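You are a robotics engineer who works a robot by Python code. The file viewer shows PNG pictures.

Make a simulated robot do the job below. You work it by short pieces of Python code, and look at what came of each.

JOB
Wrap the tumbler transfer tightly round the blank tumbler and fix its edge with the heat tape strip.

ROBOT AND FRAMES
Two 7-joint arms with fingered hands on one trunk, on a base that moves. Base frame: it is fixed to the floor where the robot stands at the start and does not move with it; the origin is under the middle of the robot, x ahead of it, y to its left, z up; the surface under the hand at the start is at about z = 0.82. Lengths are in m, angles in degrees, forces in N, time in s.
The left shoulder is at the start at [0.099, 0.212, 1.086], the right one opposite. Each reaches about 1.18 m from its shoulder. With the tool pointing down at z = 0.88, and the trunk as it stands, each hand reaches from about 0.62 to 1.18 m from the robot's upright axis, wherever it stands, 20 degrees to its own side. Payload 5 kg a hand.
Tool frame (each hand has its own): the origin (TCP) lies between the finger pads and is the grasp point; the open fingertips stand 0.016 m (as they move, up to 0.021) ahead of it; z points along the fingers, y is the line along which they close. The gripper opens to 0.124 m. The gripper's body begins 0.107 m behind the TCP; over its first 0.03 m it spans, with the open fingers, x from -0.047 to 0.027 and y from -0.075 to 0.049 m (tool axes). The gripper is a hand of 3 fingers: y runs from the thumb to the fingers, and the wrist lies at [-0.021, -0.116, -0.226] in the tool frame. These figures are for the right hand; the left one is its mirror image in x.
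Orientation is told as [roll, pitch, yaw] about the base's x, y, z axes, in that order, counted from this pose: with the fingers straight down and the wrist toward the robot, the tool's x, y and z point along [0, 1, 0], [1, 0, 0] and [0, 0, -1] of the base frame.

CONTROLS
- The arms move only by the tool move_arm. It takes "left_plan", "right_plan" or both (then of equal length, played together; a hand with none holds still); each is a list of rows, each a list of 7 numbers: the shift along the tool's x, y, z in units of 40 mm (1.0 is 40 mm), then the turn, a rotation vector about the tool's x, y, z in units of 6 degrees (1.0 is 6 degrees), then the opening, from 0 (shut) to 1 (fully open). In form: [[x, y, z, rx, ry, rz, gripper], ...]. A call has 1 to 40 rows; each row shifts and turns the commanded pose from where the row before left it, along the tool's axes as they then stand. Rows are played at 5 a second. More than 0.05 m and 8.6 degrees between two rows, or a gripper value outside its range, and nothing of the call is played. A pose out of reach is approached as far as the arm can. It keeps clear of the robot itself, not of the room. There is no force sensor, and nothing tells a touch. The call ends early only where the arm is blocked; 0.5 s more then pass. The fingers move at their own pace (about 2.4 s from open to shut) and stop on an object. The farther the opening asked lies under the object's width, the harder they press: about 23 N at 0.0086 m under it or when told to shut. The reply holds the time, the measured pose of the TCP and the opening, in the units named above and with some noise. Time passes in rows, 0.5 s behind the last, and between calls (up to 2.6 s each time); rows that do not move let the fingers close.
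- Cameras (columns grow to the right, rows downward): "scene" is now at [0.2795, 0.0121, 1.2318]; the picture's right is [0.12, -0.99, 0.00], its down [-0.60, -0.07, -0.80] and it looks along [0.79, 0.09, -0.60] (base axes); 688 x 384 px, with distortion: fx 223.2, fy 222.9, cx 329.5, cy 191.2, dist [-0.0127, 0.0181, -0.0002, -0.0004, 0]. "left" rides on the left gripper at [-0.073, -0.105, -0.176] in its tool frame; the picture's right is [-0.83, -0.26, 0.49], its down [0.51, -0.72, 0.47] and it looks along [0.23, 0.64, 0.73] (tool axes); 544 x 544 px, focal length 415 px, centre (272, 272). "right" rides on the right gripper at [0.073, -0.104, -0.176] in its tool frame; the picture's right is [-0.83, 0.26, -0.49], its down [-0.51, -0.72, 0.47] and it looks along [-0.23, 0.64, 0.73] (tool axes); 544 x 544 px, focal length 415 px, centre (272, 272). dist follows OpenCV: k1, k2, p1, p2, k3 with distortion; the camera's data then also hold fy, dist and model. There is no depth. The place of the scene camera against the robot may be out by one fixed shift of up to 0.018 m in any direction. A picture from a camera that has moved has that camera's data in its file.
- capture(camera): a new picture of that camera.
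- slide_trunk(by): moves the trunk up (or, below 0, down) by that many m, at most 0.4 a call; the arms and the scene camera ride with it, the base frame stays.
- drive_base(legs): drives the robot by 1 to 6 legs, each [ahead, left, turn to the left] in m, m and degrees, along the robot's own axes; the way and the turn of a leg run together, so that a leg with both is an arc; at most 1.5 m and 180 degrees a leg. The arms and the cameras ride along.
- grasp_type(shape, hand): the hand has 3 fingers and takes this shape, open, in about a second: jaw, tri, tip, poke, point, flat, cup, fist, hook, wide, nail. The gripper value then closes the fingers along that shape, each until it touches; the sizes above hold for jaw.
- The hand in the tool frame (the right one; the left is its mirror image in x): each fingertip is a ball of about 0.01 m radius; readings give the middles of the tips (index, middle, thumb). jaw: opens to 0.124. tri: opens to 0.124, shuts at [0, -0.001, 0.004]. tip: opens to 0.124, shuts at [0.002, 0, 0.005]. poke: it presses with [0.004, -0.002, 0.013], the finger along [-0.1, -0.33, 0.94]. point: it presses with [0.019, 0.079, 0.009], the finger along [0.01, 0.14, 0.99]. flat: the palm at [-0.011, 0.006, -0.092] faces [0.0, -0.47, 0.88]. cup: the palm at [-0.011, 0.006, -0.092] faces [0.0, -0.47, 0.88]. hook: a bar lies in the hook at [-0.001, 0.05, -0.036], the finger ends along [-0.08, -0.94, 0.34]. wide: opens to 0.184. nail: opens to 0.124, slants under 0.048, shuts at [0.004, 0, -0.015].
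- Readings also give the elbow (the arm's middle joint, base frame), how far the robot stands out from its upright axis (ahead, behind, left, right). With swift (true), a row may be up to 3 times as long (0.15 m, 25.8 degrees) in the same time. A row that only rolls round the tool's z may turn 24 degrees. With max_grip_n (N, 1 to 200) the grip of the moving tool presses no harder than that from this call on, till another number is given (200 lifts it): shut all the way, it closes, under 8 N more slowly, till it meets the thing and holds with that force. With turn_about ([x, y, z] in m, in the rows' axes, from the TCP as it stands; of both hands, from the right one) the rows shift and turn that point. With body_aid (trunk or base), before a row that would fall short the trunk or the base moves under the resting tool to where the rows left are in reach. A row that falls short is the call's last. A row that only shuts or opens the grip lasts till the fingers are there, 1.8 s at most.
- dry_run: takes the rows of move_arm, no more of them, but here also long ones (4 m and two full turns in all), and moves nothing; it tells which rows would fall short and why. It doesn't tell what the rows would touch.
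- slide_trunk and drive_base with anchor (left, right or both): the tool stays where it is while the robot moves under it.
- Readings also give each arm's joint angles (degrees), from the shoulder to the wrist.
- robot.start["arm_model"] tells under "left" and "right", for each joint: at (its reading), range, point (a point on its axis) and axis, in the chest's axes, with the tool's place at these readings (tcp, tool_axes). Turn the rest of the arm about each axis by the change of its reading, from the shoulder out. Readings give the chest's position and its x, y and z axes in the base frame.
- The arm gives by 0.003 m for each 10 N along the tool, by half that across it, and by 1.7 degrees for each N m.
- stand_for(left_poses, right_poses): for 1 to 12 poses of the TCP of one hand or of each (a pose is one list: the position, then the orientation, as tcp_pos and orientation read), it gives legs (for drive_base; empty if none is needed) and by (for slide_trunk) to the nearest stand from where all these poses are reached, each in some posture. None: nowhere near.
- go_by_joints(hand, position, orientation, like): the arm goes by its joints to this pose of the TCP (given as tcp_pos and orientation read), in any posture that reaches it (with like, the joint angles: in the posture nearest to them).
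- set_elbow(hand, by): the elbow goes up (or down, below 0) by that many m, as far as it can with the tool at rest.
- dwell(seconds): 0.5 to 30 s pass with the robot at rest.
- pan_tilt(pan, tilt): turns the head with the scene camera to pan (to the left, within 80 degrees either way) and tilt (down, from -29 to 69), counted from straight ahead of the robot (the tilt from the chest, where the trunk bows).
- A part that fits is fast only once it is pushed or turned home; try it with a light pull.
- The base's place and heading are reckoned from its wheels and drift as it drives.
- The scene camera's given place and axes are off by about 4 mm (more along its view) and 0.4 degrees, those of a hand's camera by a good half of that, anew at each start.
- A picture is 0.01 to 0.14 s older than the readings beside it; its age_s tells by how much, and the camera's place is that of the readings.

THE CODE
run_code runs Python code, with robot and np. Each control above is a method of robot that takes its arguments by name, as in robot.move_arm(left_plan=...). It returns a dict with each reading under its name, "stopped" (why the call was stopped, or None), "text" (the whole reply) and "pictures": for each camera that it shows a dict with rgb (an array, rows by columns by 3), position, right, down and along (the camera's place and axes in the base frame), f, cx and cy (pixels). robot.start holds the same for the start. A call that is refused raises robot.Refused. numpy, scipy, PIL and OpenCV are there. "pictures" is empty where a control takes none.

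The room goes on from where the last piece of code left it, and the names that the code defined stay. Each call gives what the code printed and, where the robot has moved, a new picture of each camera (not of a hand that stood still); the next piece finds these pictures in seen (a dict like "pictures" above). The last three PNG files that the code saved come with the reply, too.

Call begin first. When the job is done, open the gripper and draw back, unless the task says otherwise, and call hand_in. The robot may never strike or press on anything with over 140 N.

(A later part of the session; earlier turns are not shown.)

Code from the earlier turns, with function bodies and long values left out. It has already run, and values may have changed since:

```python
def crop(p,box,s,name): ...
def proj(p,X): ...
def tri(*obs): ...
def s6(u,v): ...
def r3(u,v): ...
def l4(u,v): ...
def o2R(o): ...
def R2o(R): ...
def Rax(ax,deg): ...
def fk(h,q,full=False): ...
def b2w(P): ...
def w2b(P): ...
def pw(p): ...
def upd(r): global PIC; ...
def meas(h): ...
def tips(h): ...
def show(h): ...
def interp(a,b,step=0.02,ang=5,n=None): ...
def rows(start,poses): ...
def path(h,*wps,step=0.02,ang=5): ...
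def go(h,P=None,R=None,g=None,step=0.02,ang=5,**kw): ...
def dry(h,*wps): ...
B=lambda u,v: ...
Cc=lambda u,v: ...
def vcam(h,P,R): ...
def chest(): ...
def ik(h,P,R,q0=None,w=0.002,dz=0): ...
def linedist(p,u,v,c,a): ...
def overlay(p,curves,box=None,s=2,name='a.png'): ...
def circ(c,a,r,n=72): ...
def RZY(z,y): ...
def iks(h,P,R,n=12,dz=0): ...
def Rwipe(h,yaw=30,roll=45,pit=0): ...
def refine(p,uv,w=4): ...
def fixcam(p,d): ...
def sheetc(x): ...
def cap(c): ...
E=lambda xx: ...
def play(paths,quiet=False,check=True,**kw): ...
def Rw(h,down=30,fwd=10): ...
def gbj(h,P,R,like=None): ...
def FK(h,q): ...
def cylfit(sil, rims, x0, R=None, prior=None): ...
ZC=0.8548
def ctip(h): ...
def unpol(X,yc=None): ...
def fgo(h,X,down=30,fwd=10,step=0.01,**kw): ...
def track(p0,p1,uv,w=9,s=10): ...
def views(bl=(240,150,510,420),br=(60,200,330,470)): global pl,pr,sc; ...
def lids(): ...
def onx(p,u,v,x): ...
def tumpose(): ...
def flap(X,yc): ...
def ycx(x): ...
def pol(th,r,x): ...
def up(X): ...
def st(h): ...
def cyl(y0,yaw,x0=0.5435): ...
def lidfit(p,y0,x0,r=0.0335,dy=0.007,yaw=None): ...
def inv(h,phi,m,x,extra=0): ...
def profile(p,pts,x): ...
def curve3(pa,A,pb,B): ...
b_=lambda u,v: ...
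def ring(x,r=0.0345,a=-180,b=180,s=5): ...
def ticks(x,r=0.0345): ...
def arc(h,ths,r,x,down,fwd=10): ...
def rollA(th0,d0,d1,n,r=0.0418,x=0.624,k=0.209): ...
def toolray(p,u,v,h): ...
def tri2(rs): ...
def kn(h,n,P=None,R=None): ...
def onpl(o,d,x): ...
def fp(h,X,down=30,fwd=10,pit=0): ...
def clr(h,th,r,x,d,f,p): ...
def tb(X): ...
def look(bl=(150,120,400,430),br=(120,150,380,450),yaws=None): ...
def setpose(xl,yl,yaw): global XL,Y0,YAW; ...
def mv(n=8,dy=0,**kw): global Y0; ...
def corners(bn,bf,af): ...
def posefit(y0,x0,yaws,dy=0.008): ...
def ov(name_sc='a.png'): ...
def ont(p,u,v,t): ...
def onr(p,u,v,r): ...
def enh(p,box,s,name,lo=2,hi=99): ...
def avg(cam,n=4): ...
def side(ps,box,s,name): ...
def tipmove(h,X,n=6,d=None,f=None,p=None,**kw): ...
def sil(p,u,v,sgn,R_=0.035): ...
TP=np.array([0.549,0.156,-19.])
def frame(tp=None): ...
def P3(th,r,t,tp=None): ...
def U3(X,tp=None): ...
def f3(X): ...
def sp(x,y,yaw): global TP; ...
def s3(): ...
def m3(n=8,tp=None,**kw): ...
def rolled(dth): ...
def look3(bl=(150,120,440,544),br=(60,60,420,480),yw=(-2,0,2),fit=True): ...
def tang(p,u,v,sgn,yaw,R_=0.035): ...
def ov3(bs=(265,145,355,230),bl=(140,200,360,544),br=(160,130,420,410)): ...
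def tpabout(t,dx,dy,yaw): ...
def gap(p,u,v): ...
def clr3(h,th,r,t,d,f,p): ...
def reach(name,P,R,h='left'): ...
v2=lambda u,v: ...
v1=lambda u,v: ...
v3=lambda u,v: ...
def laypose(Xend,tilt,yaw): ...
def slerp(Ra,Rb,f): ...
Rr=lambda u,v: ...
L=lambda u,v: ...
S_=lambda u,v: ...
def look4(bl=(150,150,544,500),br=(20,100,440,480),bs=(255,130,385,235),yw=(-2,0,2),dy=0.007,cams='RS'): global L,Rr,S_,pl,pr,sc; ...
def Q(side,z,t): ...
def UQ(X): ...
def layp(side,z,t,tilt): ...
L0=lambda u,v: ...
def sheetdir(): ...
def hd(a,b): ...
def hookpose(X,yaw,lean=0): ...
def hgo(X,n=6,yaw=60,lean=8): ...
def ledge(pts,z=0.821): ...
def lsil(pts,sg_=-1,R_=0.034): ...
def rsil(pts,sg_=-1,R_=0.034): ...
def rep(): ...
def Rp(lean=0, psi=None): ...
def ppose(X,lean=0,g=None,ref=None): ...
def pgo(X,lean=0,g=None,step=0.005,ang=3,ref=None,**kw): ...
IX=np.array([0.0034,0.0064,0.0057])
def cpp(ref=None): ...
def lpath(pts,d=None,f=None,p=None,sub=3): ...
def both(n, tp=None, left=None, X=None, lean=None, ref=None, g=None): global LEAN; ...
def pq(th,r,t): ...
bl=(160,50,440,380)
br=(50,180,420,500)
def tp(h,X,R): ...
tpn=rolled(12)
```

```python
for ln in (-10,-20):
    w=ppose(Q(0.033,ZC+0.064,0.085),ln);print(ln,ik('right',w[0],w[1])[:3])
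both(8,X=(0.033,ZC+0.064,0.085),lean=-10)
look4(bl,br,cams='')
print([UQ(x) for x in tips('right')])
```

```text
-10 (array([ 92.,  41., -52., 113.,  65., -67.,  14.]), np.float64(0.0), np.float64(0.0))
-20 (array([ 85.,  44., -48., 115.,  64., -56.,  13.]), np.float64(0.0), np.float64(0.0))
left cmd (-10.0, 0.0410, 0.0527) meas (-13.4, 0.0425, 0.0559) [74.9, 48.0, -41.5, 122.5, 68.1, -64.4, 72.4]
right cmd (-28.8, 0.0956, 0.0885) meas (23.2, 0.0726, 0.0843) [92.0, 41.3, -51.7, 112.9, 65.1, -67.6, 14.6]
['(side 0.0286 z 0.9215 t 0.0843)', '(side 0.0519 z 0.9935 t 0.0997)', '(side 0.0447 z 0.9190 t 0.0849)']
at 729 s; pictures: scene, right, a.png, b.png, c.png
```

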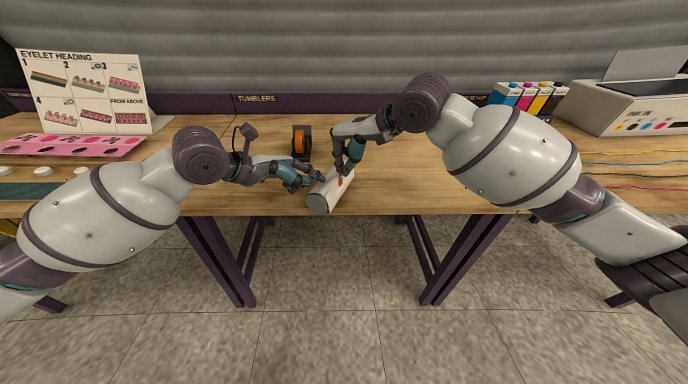

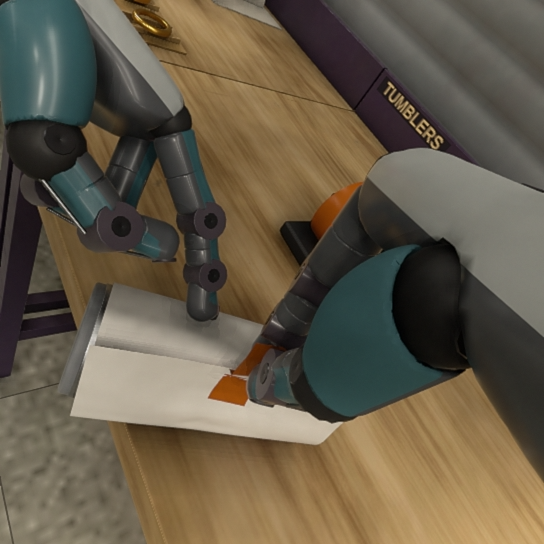

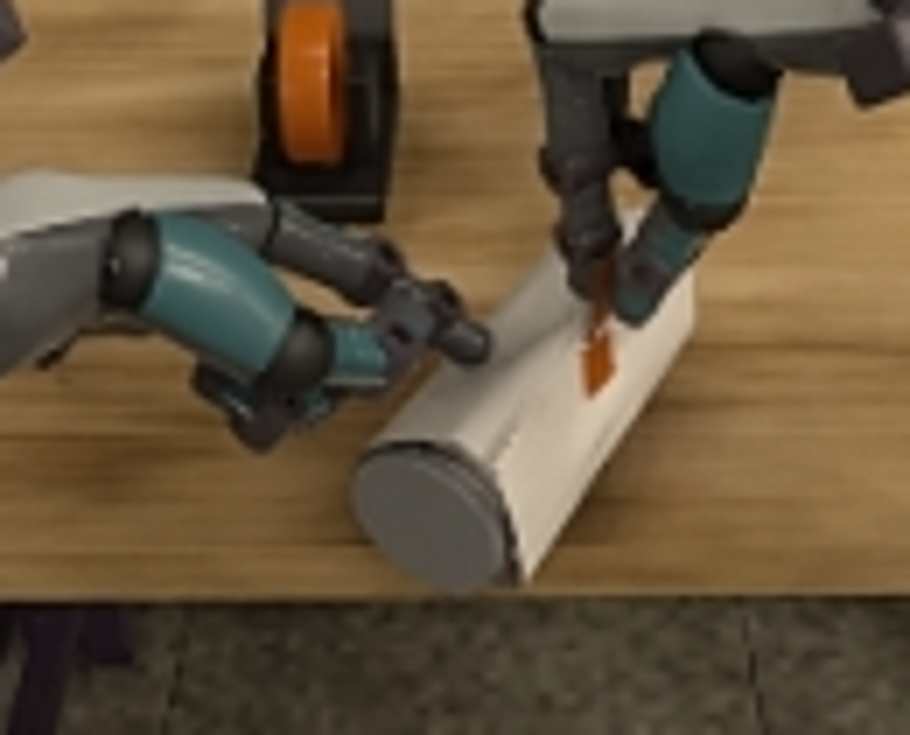

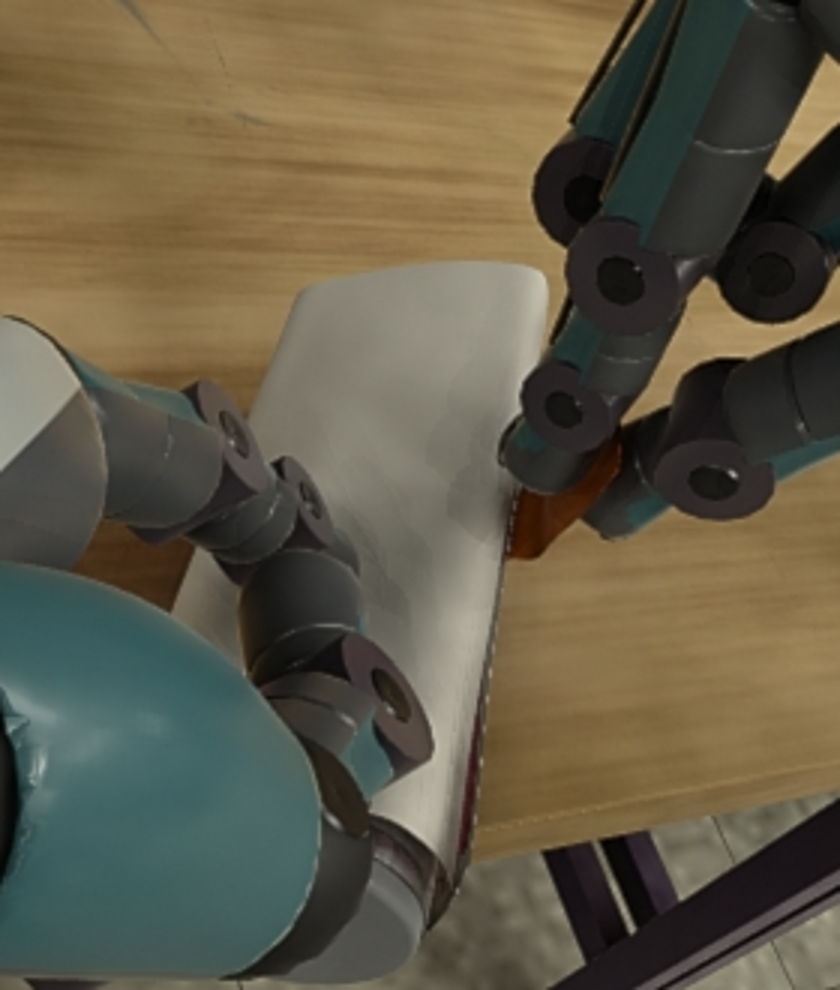

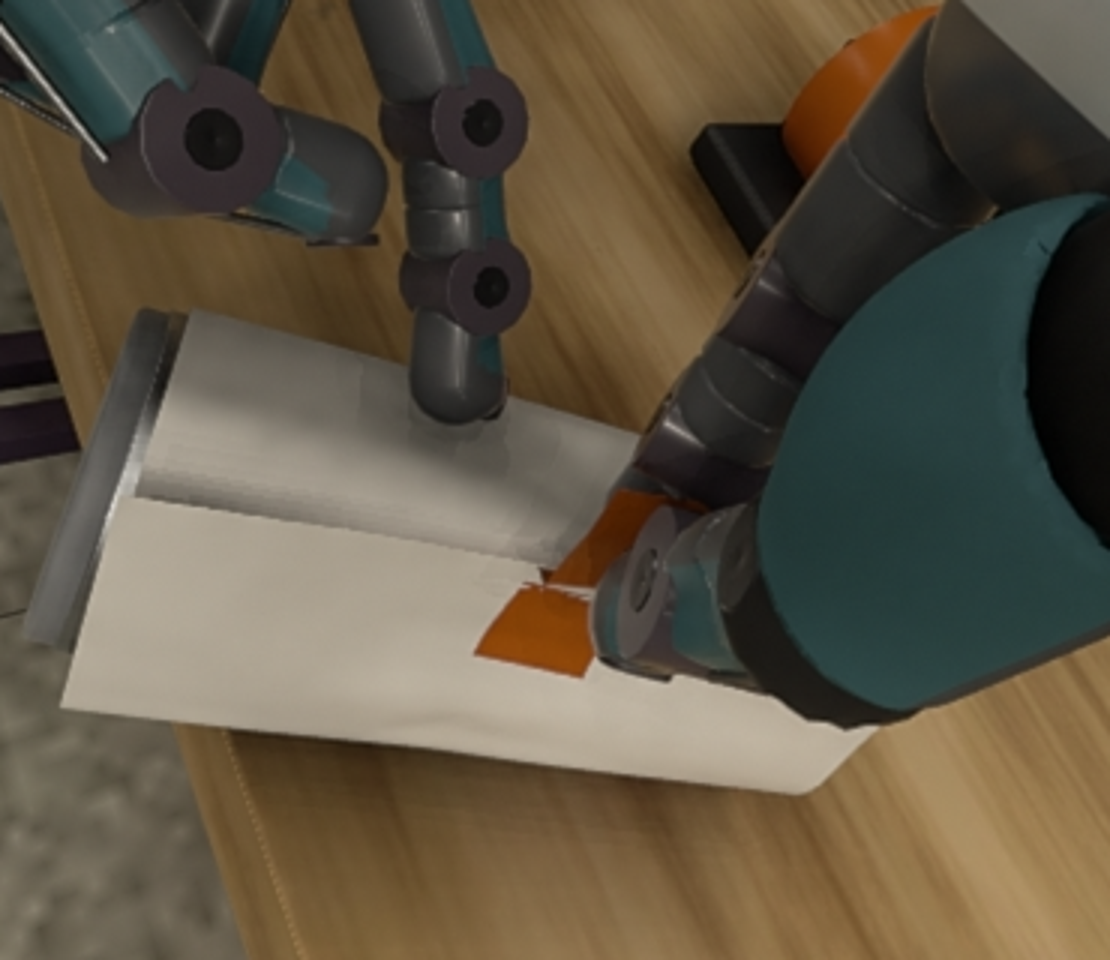

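```python
pl=avg('left',4);pr=avg('right',4);sc4=avg('scene',4)
crop(pr,(195,335,275,415),12,'a.png');crop(pl,(305,185,385,265),12,'b.png');crop(sc4,(298,160,358,220),16,'c.png')
```

```text
at 729 s; pictures: a.png, b.png, c.png
```

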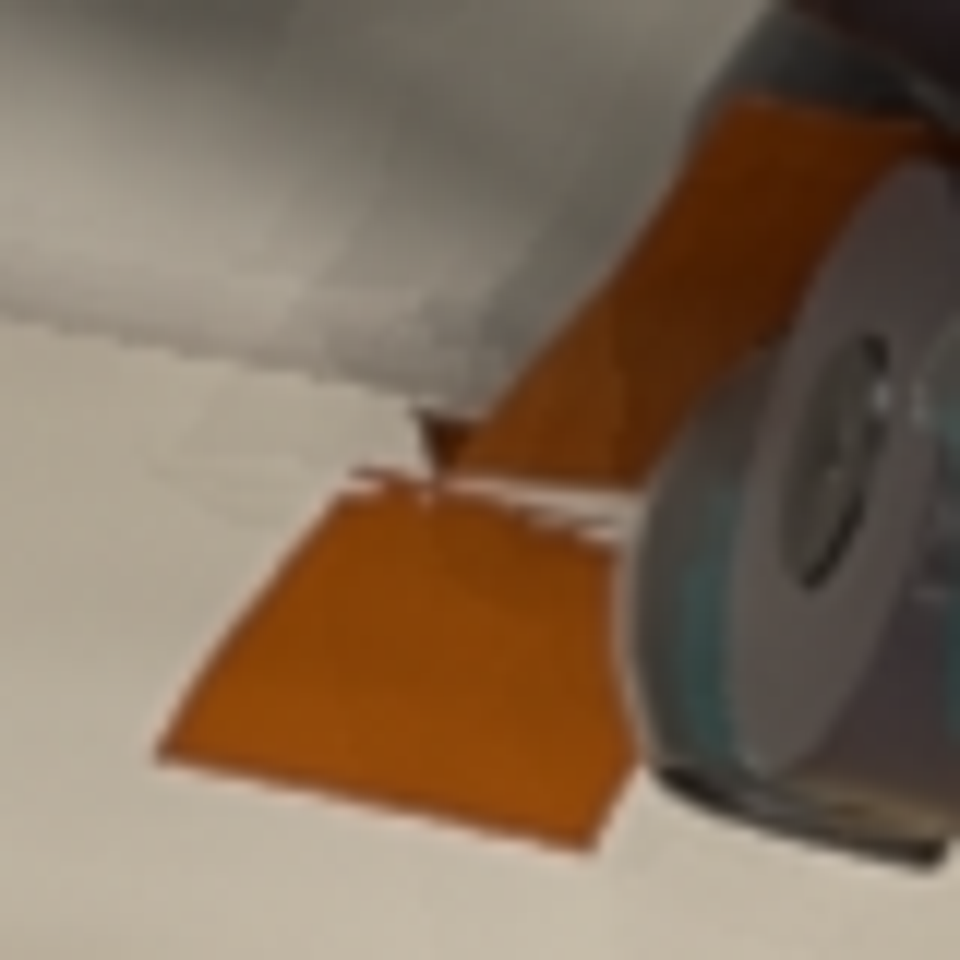

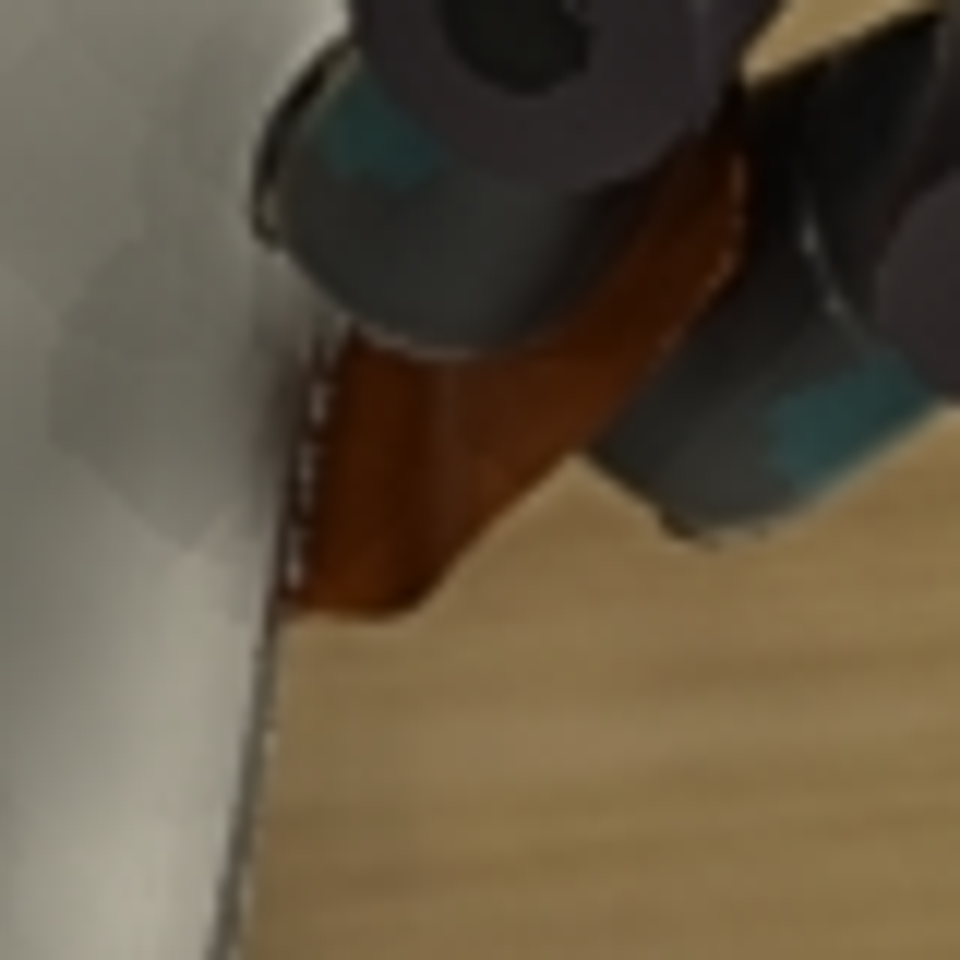

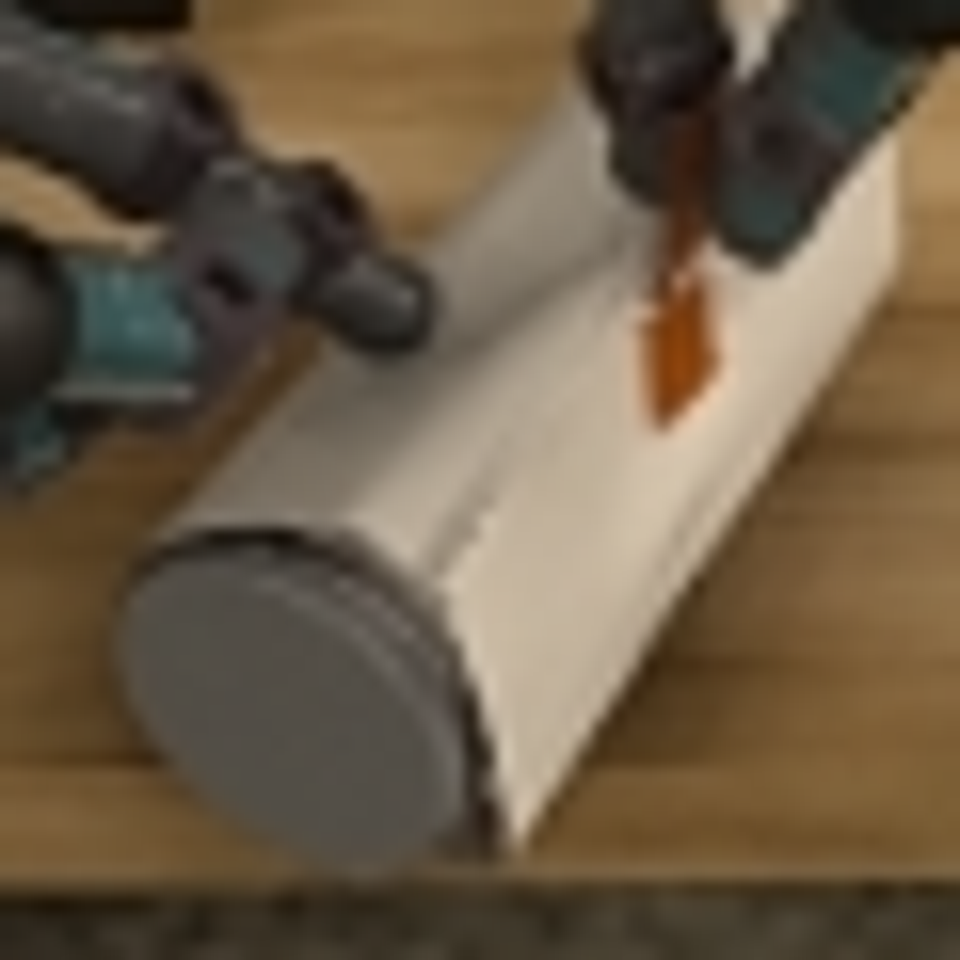

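```python
both(6,X=(0.044,ZC+0.063,0.085),lean=-16)
look4(bl,br,cams='')
print([UQ(x) for x in tips('right')])
```

```text
left cmd (-10.0, 0.0410, 0.0527) meas (-14.5, 0.0406, 0.0556) [74.9, 48.0, -41.6, 122.5, 68.2, -64.5, 72.4]
right cmd (-19.7, 0.0966, 0.0885) meas (31.4, 0.0765, 0.0838) [87.3, 44.7, -48.8, 115.8, 64.9, -60.5, 14.0]
['(side 0.0398 z 0.9201 t 0.0838)', '(side 0.0710 z 0.9891 t 0.0988)', '(side 0.0555 z 0.9159 t 0.0842)']
at 731 s; pictures: scene, right, left, a.png, b.png, c.png
```

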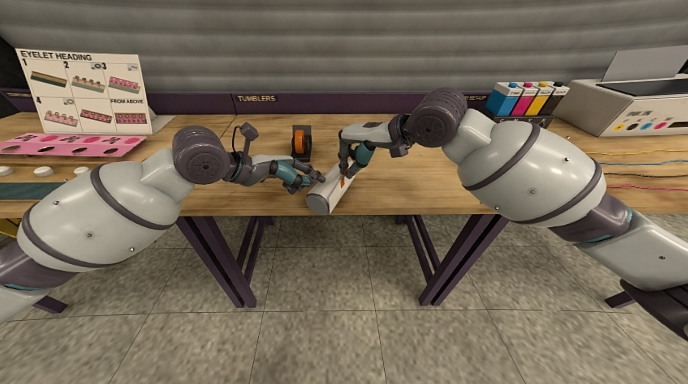

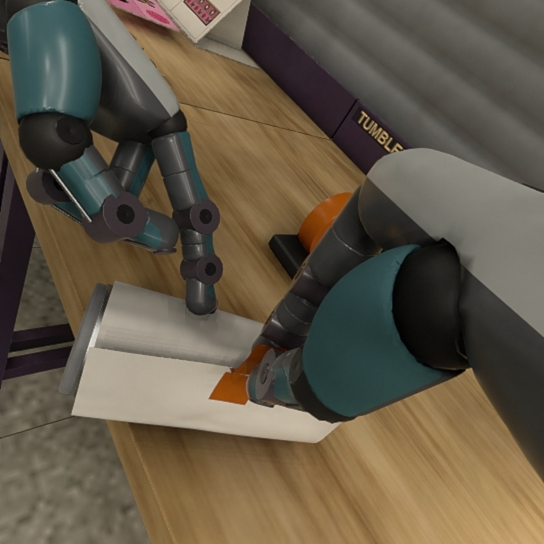

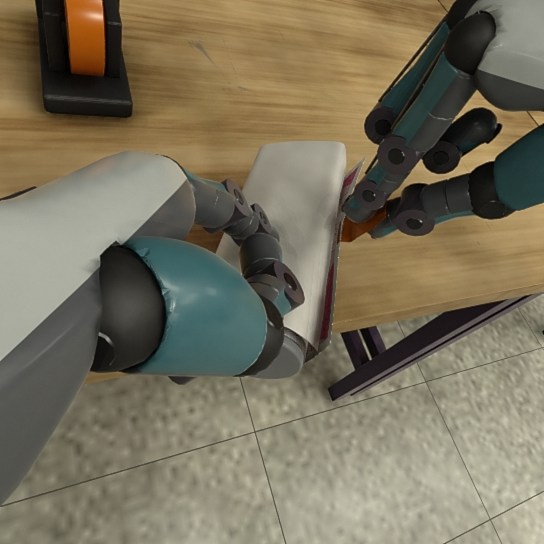

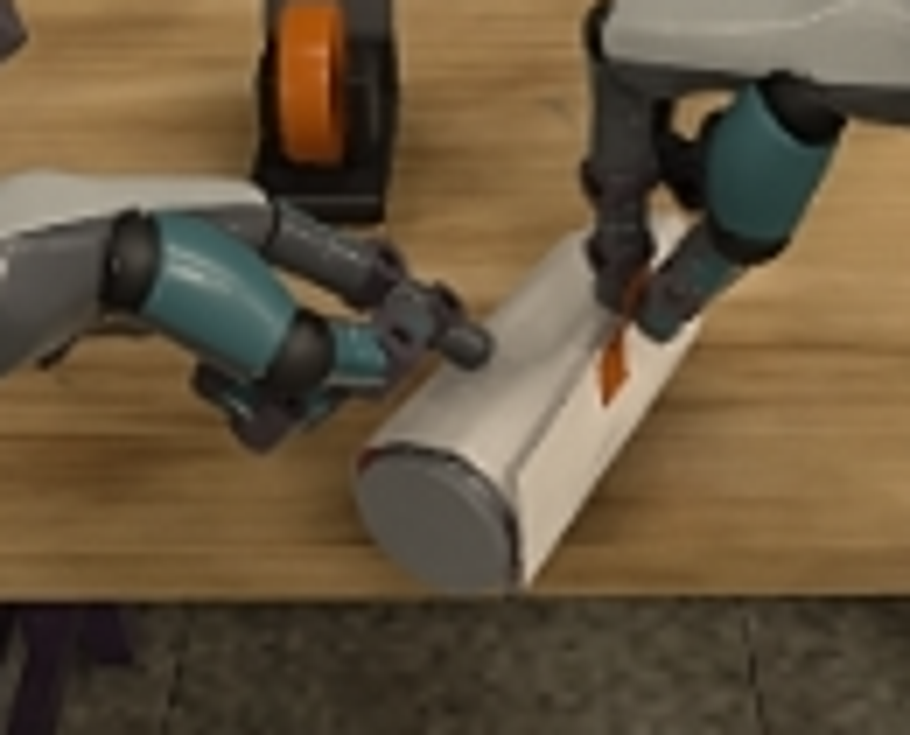

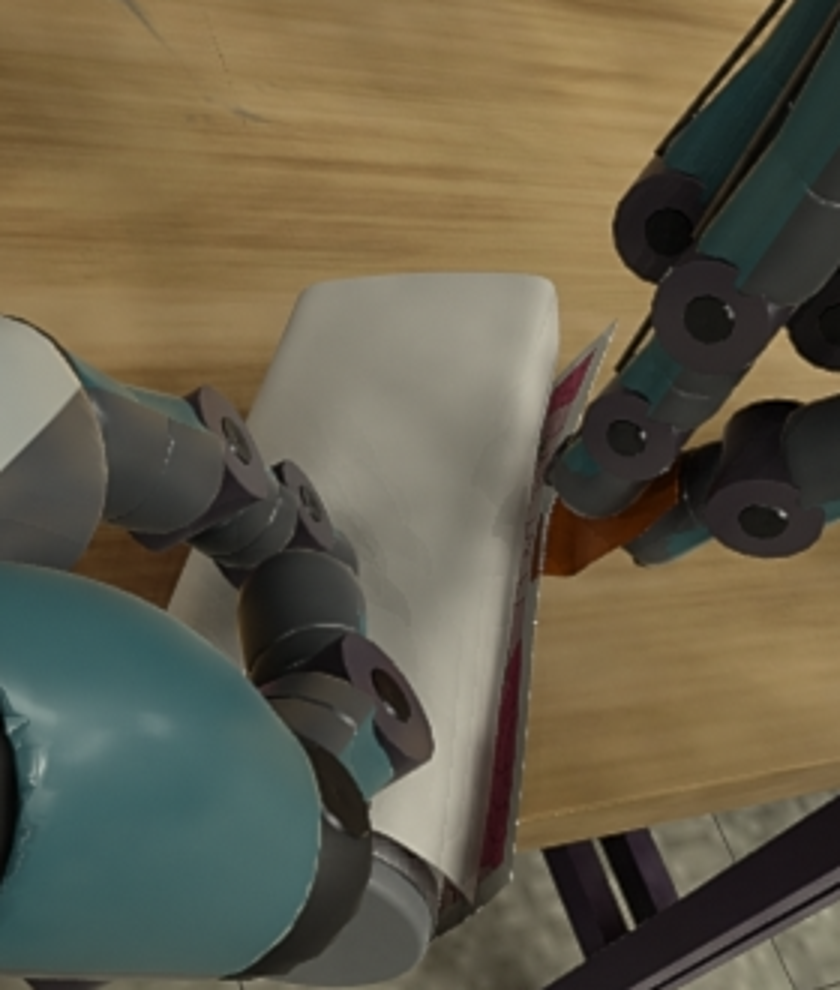

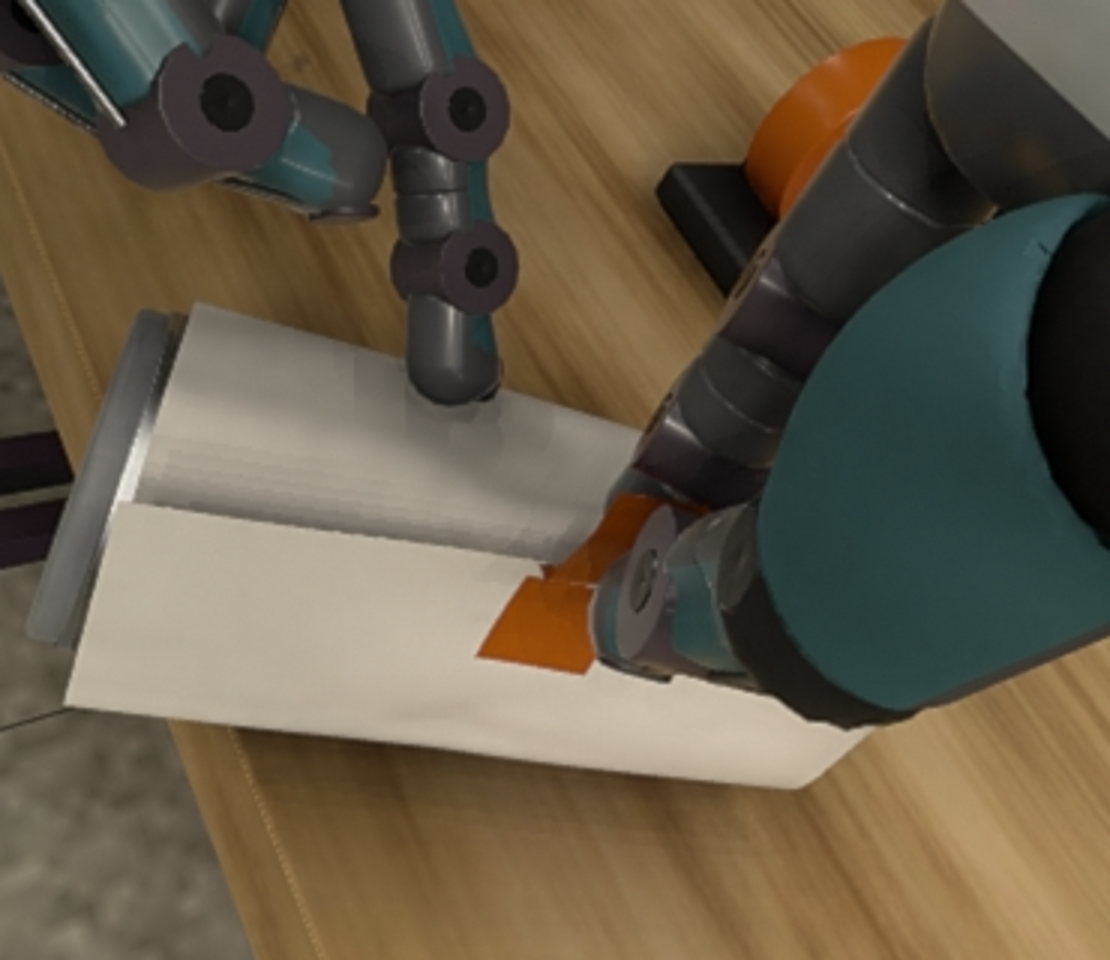

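```python
sc4=avg('scene',4);pl=avg('left',4);pr=avg('right',4)
def dUQ(x,y): return UQ(np.array([x,y,ZC]))
for nm,p in (('S',sc4),('L',pl),('R',pr)):
    for dx in (-0.008,-0.003,0.002):
        f_=lidfit(p,TP[1]-0.002,TP[0]+dx,dy=0.009,yaw=-28.8);print(nm,f_,dUQ(*f_[:2]))
print('R',rsil([(197,302),(638,428)],-1,0.0345))
print('L',lsil([(170,608),(303,290)],-1,0.0345))
crop(sc4,(300,185,340,220),24,'a.png');crop(pl,(230,300,345,390),9,'b.png');crop(pr,(50,270,150,425),7,'c.png')
```

```text
S (0.5623, 0.1147, 0.088) (side 0.0122 z 0.8548 t -0.0059)
S (0.5653, 0.1143, 0.083) (side 0.0111 z 0.8548 t -0.0031)
S (0.5788, 0.1135, 0.071) (side 0.0053 z 0.8548 t 0.0091)
L (0.5683, 0.1203, 0.09) (side 0.0044 z 0.8548 t -0.0033)
L (0.5683, 0.1203, 0.09) (side 0.0044 z 0.8548 t -0.0033)
L (0.5733, 0.1159, 0.049) (side 0.0058 z 0.8548 t 0.0032)
R (0.5688, 0.1291, 0.063) (side -0.0036 z 0.8548 t -0.0072)
R (0.5688, 0.1291, 0.063) (side -0.0036 z 0.8548 t -0.0072)
R (0.5768, 0.1191, 0.058) (side 0.0013 z 0.8548 t 0.0047)
R (-29.4, '(side 0.0039 z 0.8548 t 0.0061)', '(side 0.0049 z 0.8548 t 0.1095)')
L (-32.5, '(side -0.0017 z 0.8548 t 0.0656)', '(side 0.0065 z 0.8548 t 0.1924)')
at 731 s; pictures: a.png, b.png, c.png
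```

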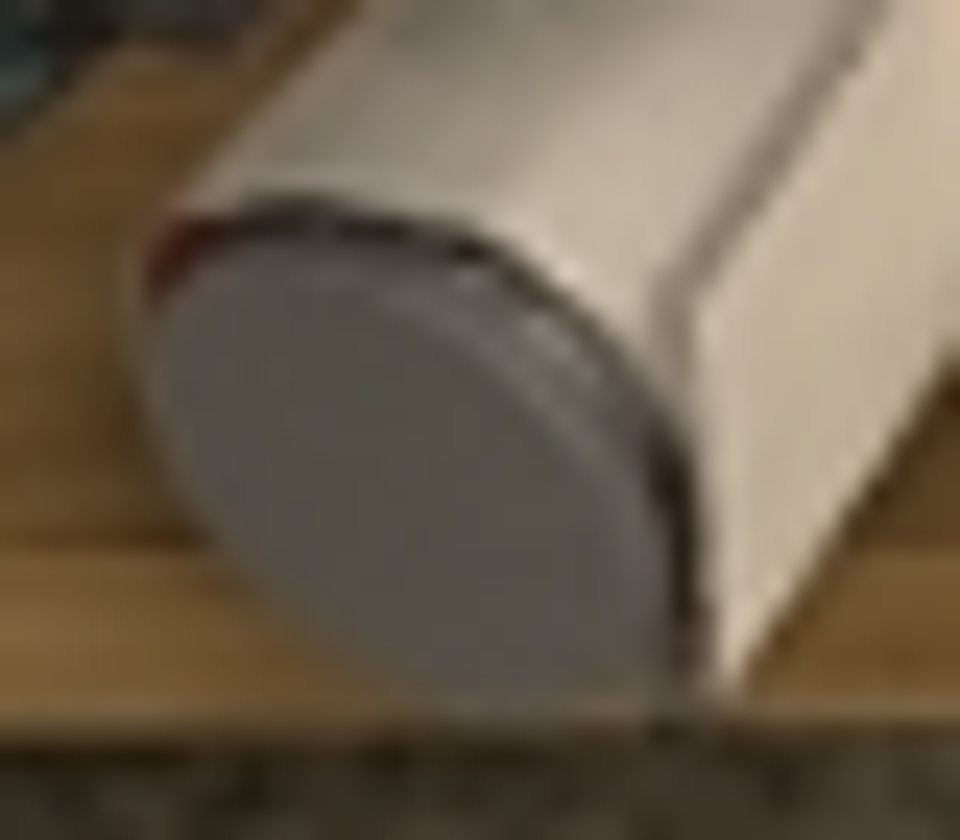

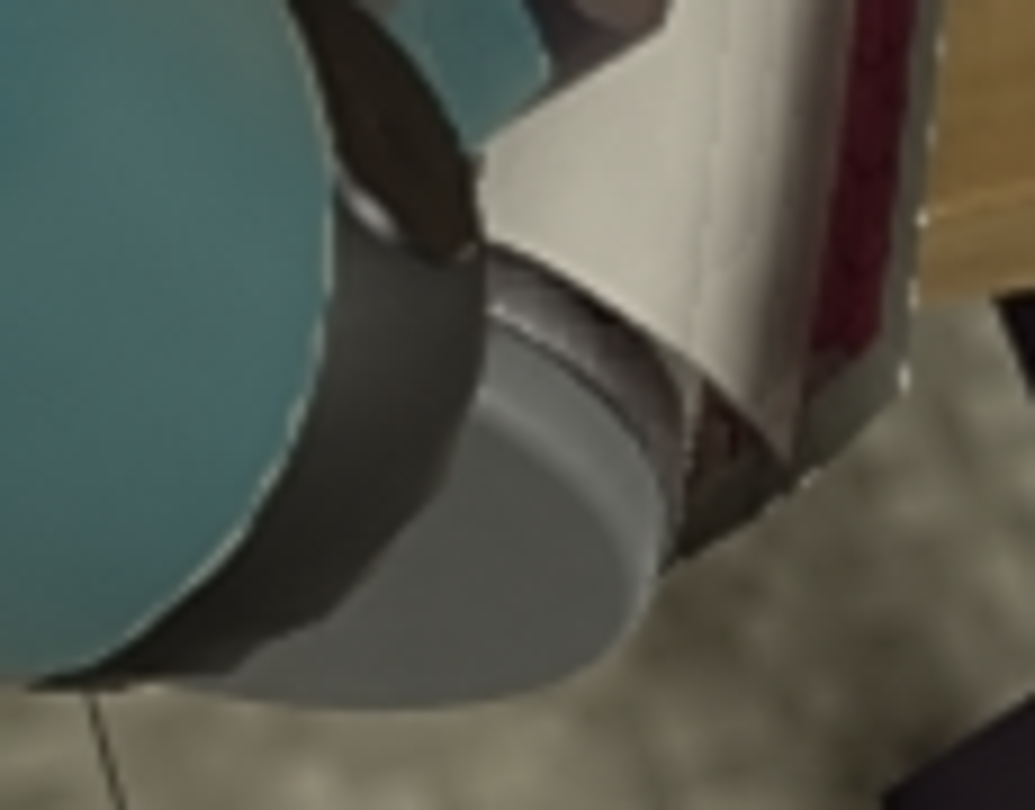

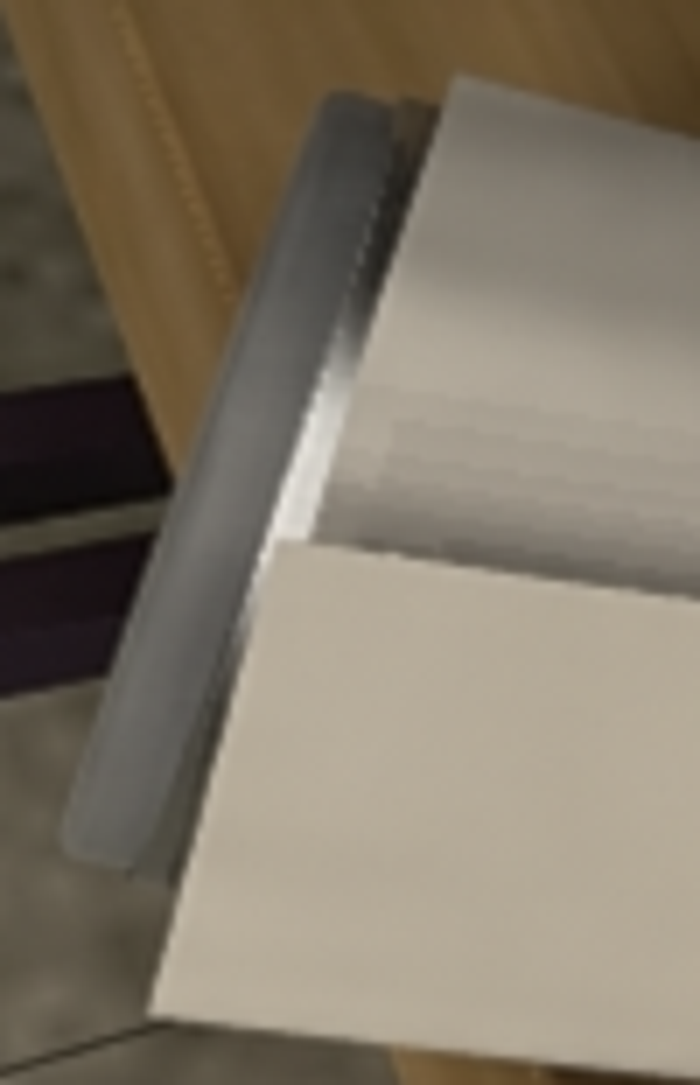

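```python
c_,a_,s_=frame();cc=c_+0.0055*s_-0.003*a_;sp(cc[0],cc[1],-29.5)
print(f3(ctip('left')),UQ(cpp()))
tL=U3(ctip('left'))[2]
both(8,left=(0,0.0408,tL))
look4(bl,br,cams='L')
print([UQ(x) for x in tips('right')])
```

```text
(-18.2, 0.0425, 0.0555) (side 0.0374 z 0.9178 t 0.0885)
left cmd (0.0, 0.0408, 0.0555) meas (-3.6, 0.0408, 0.0576) [74.9, 47.2, -42.0, 123.7, 66.4, -65.0, 74.3]
right cmd (-23.3, 0.0991, 0.0911) meas (26.9, 0.0730, 0.0869) [87.3, 44.6, -48.8, 115.8, 64.9, -60.5, 14.0]
L was [  0.5681   0.1191 -29.5   ] now (0.113, 0.5696, 0.1261, -31.5)
['(side 0.0330 z 0.9199 t 0.0869)', '(side 0.0640 z 0.9889 t 0.1023)', '(side 0.0486 z 0.9157 t 0.0876)']
at 733 s; pictures: scene, left, a.png, b.png, c.png
```

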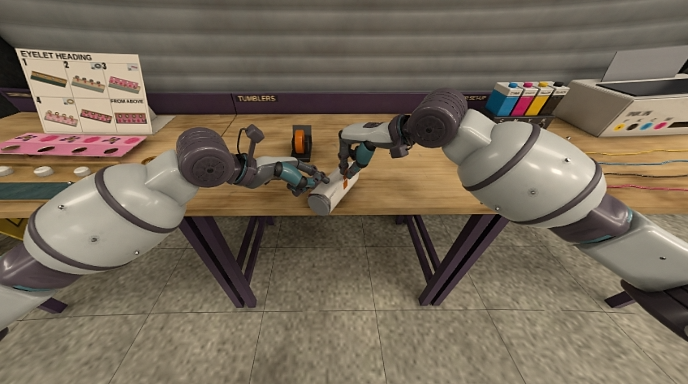

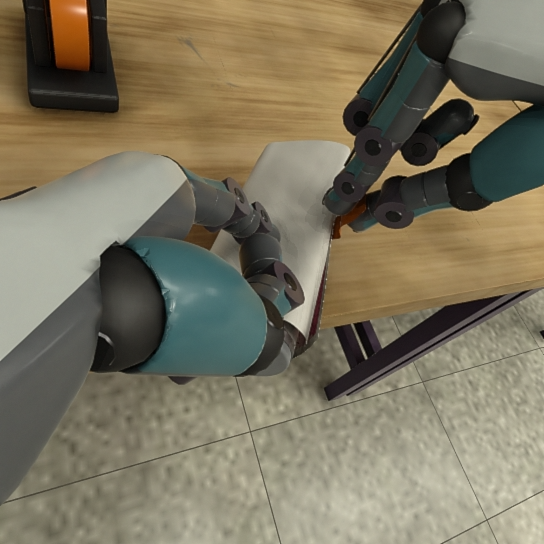

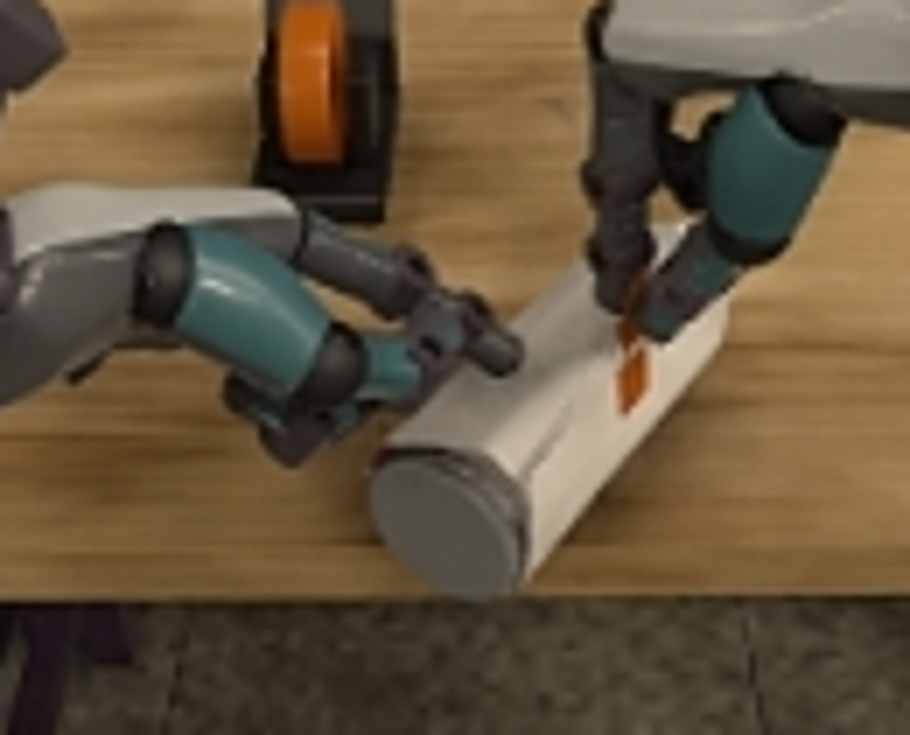

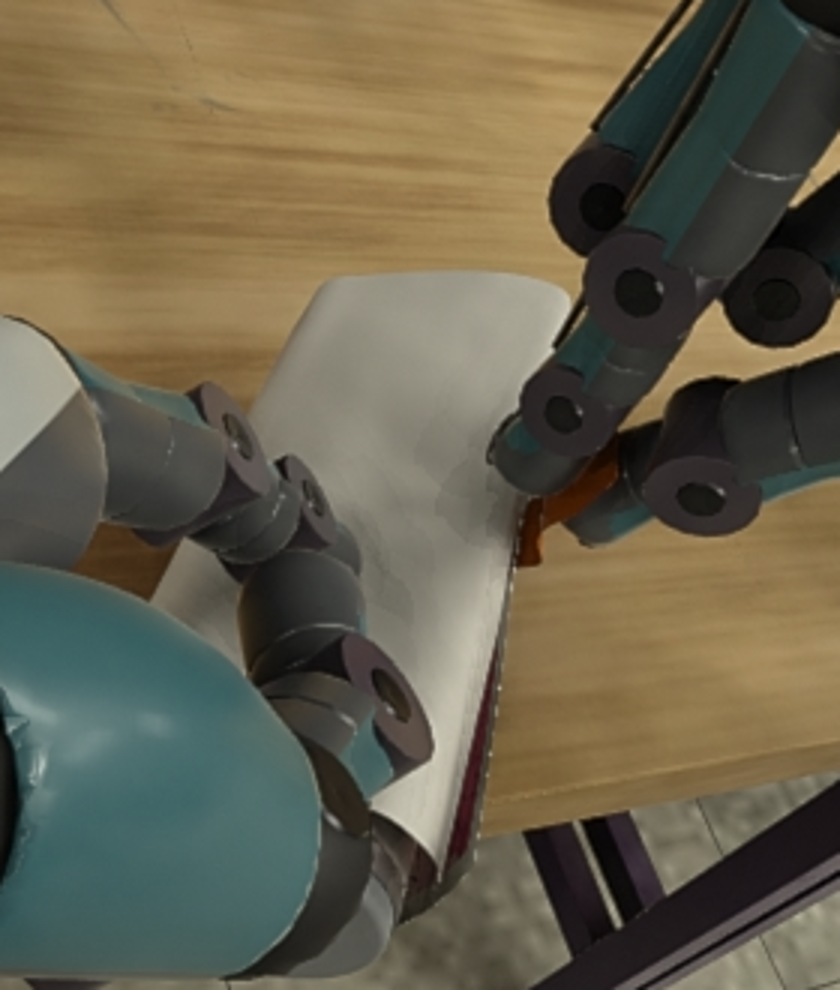

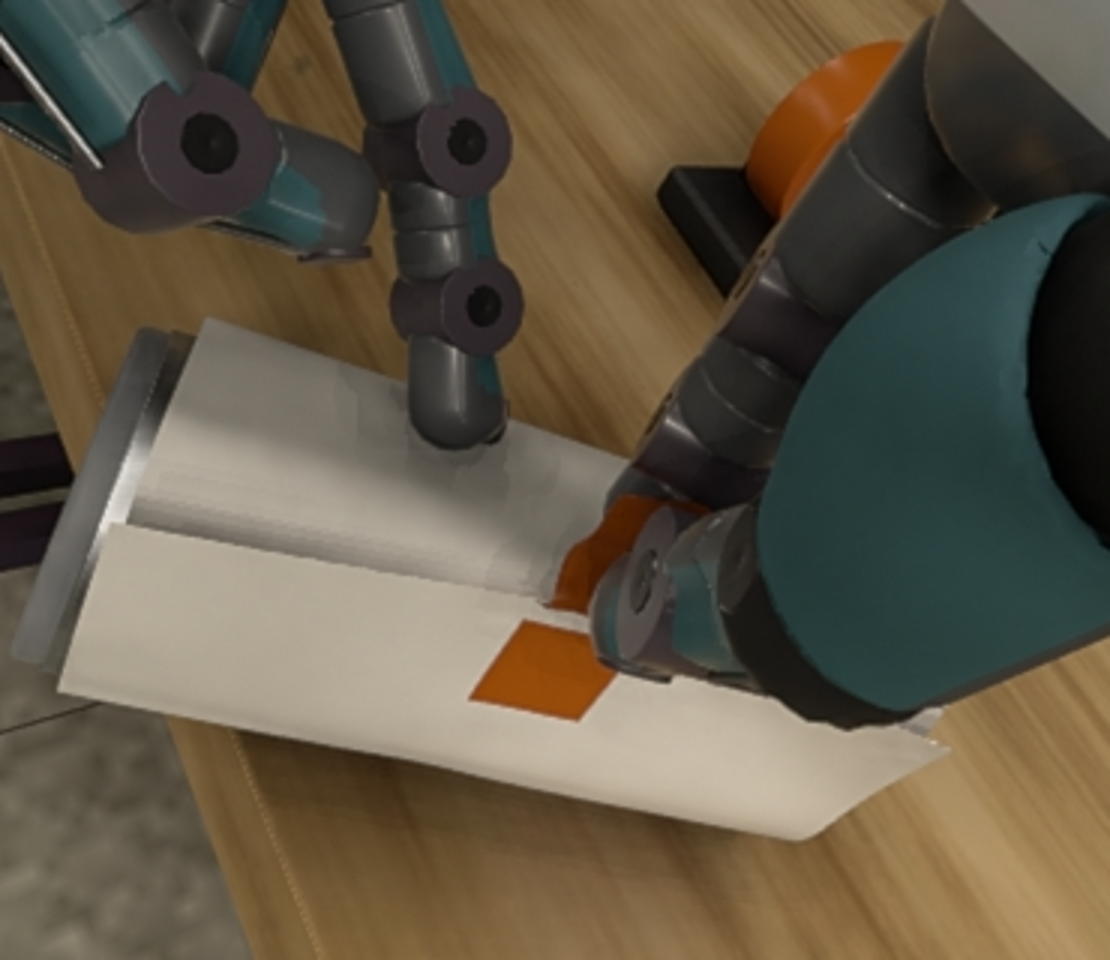

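```python
sc4=avg('scene',4);pl=avg('left',4);pr=avg('right',4)
for nm,p in (('S',sc4),('L',pl),('R',pr)):
    for dx in (-0.008,-0.002):
        f_=lidfit(p,TP[1]-0.004,TP[0]+dx,dy=0.009,yaw=-33);print(nm,f_,dUQ(*f_[:2]))
print('R',rsil([(210,318),(628,460)],-1,0.0345))
print('L',lsil([(152,602),(322,285)],-1,0.0345))
o_=[ont(*Rr(*uv),-0.003) for uv in [(148,329),(22,655)]];print([UQ(x) for x in o_])
E1,e=tri(Rr(113,523),S_(525,480));print('B near corner',f3(E1),UQ(E1),e)
K1,e=tri(Rr(58,690),S_(530,575));print('B near crease',f3(K1),UQ(K1),e,np.linalg.norm(E1-K1))
crop(sc4,(300,160,365,222),15,'a.png');crop(pl,(230,130,365,390),4,'b.png');crop(pr,(195,335,275,425),10,'c.png')
```

```text
S (0.5626, 0.1141, 0.07) (side 0.0071 z 0.8548 t -0.0023)
S (0.5626, 0.1141, 0.07) (side 0.0071 z 0.8548 t -0.0023)
L (0.5646, 0.1077, 0.047) (side 0.0117 z 0.8548 t 0.0026)
L (0.5666, 0.1157, 0.088) (side 0.0037 z 0.8548 t 0.0004)
R (0.5551, 0.1217, 0.06) (side 0.0042 z 0.8548 t -0.0125)
R (0.5691, 0.1061, 0.071) (side 0.0108 z 0.8548 t 0.0073)
R (-33.8, '(side 0.0016 z 0.8548 t 0.0117)', '(side 0.0088 z 0.8548 t 0.1084)')
L (-36.2, '(side 0.0026 z 0.8548 t 0.0677)', '(side 0.0184 z 0.8548 t 0.2019)')
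['(side 0.0635 z 0.9620 t -0.0030)', '(side 0.0587 z 0.8815 t -0.0030)']
B near corner (45.8, 0.0550, 0.0038) (side 0.0395 z 0.8932 t 0.0038) [0.0009, 0.0009]
B near crease (107.4, 0.0427, 0.0058) (side 0.0407 z 0.8421 t 0.0058) [0.0008, 0.0008] 0.05115916777858537
at 733 s; pictures: a.png, b.png, c.png
```

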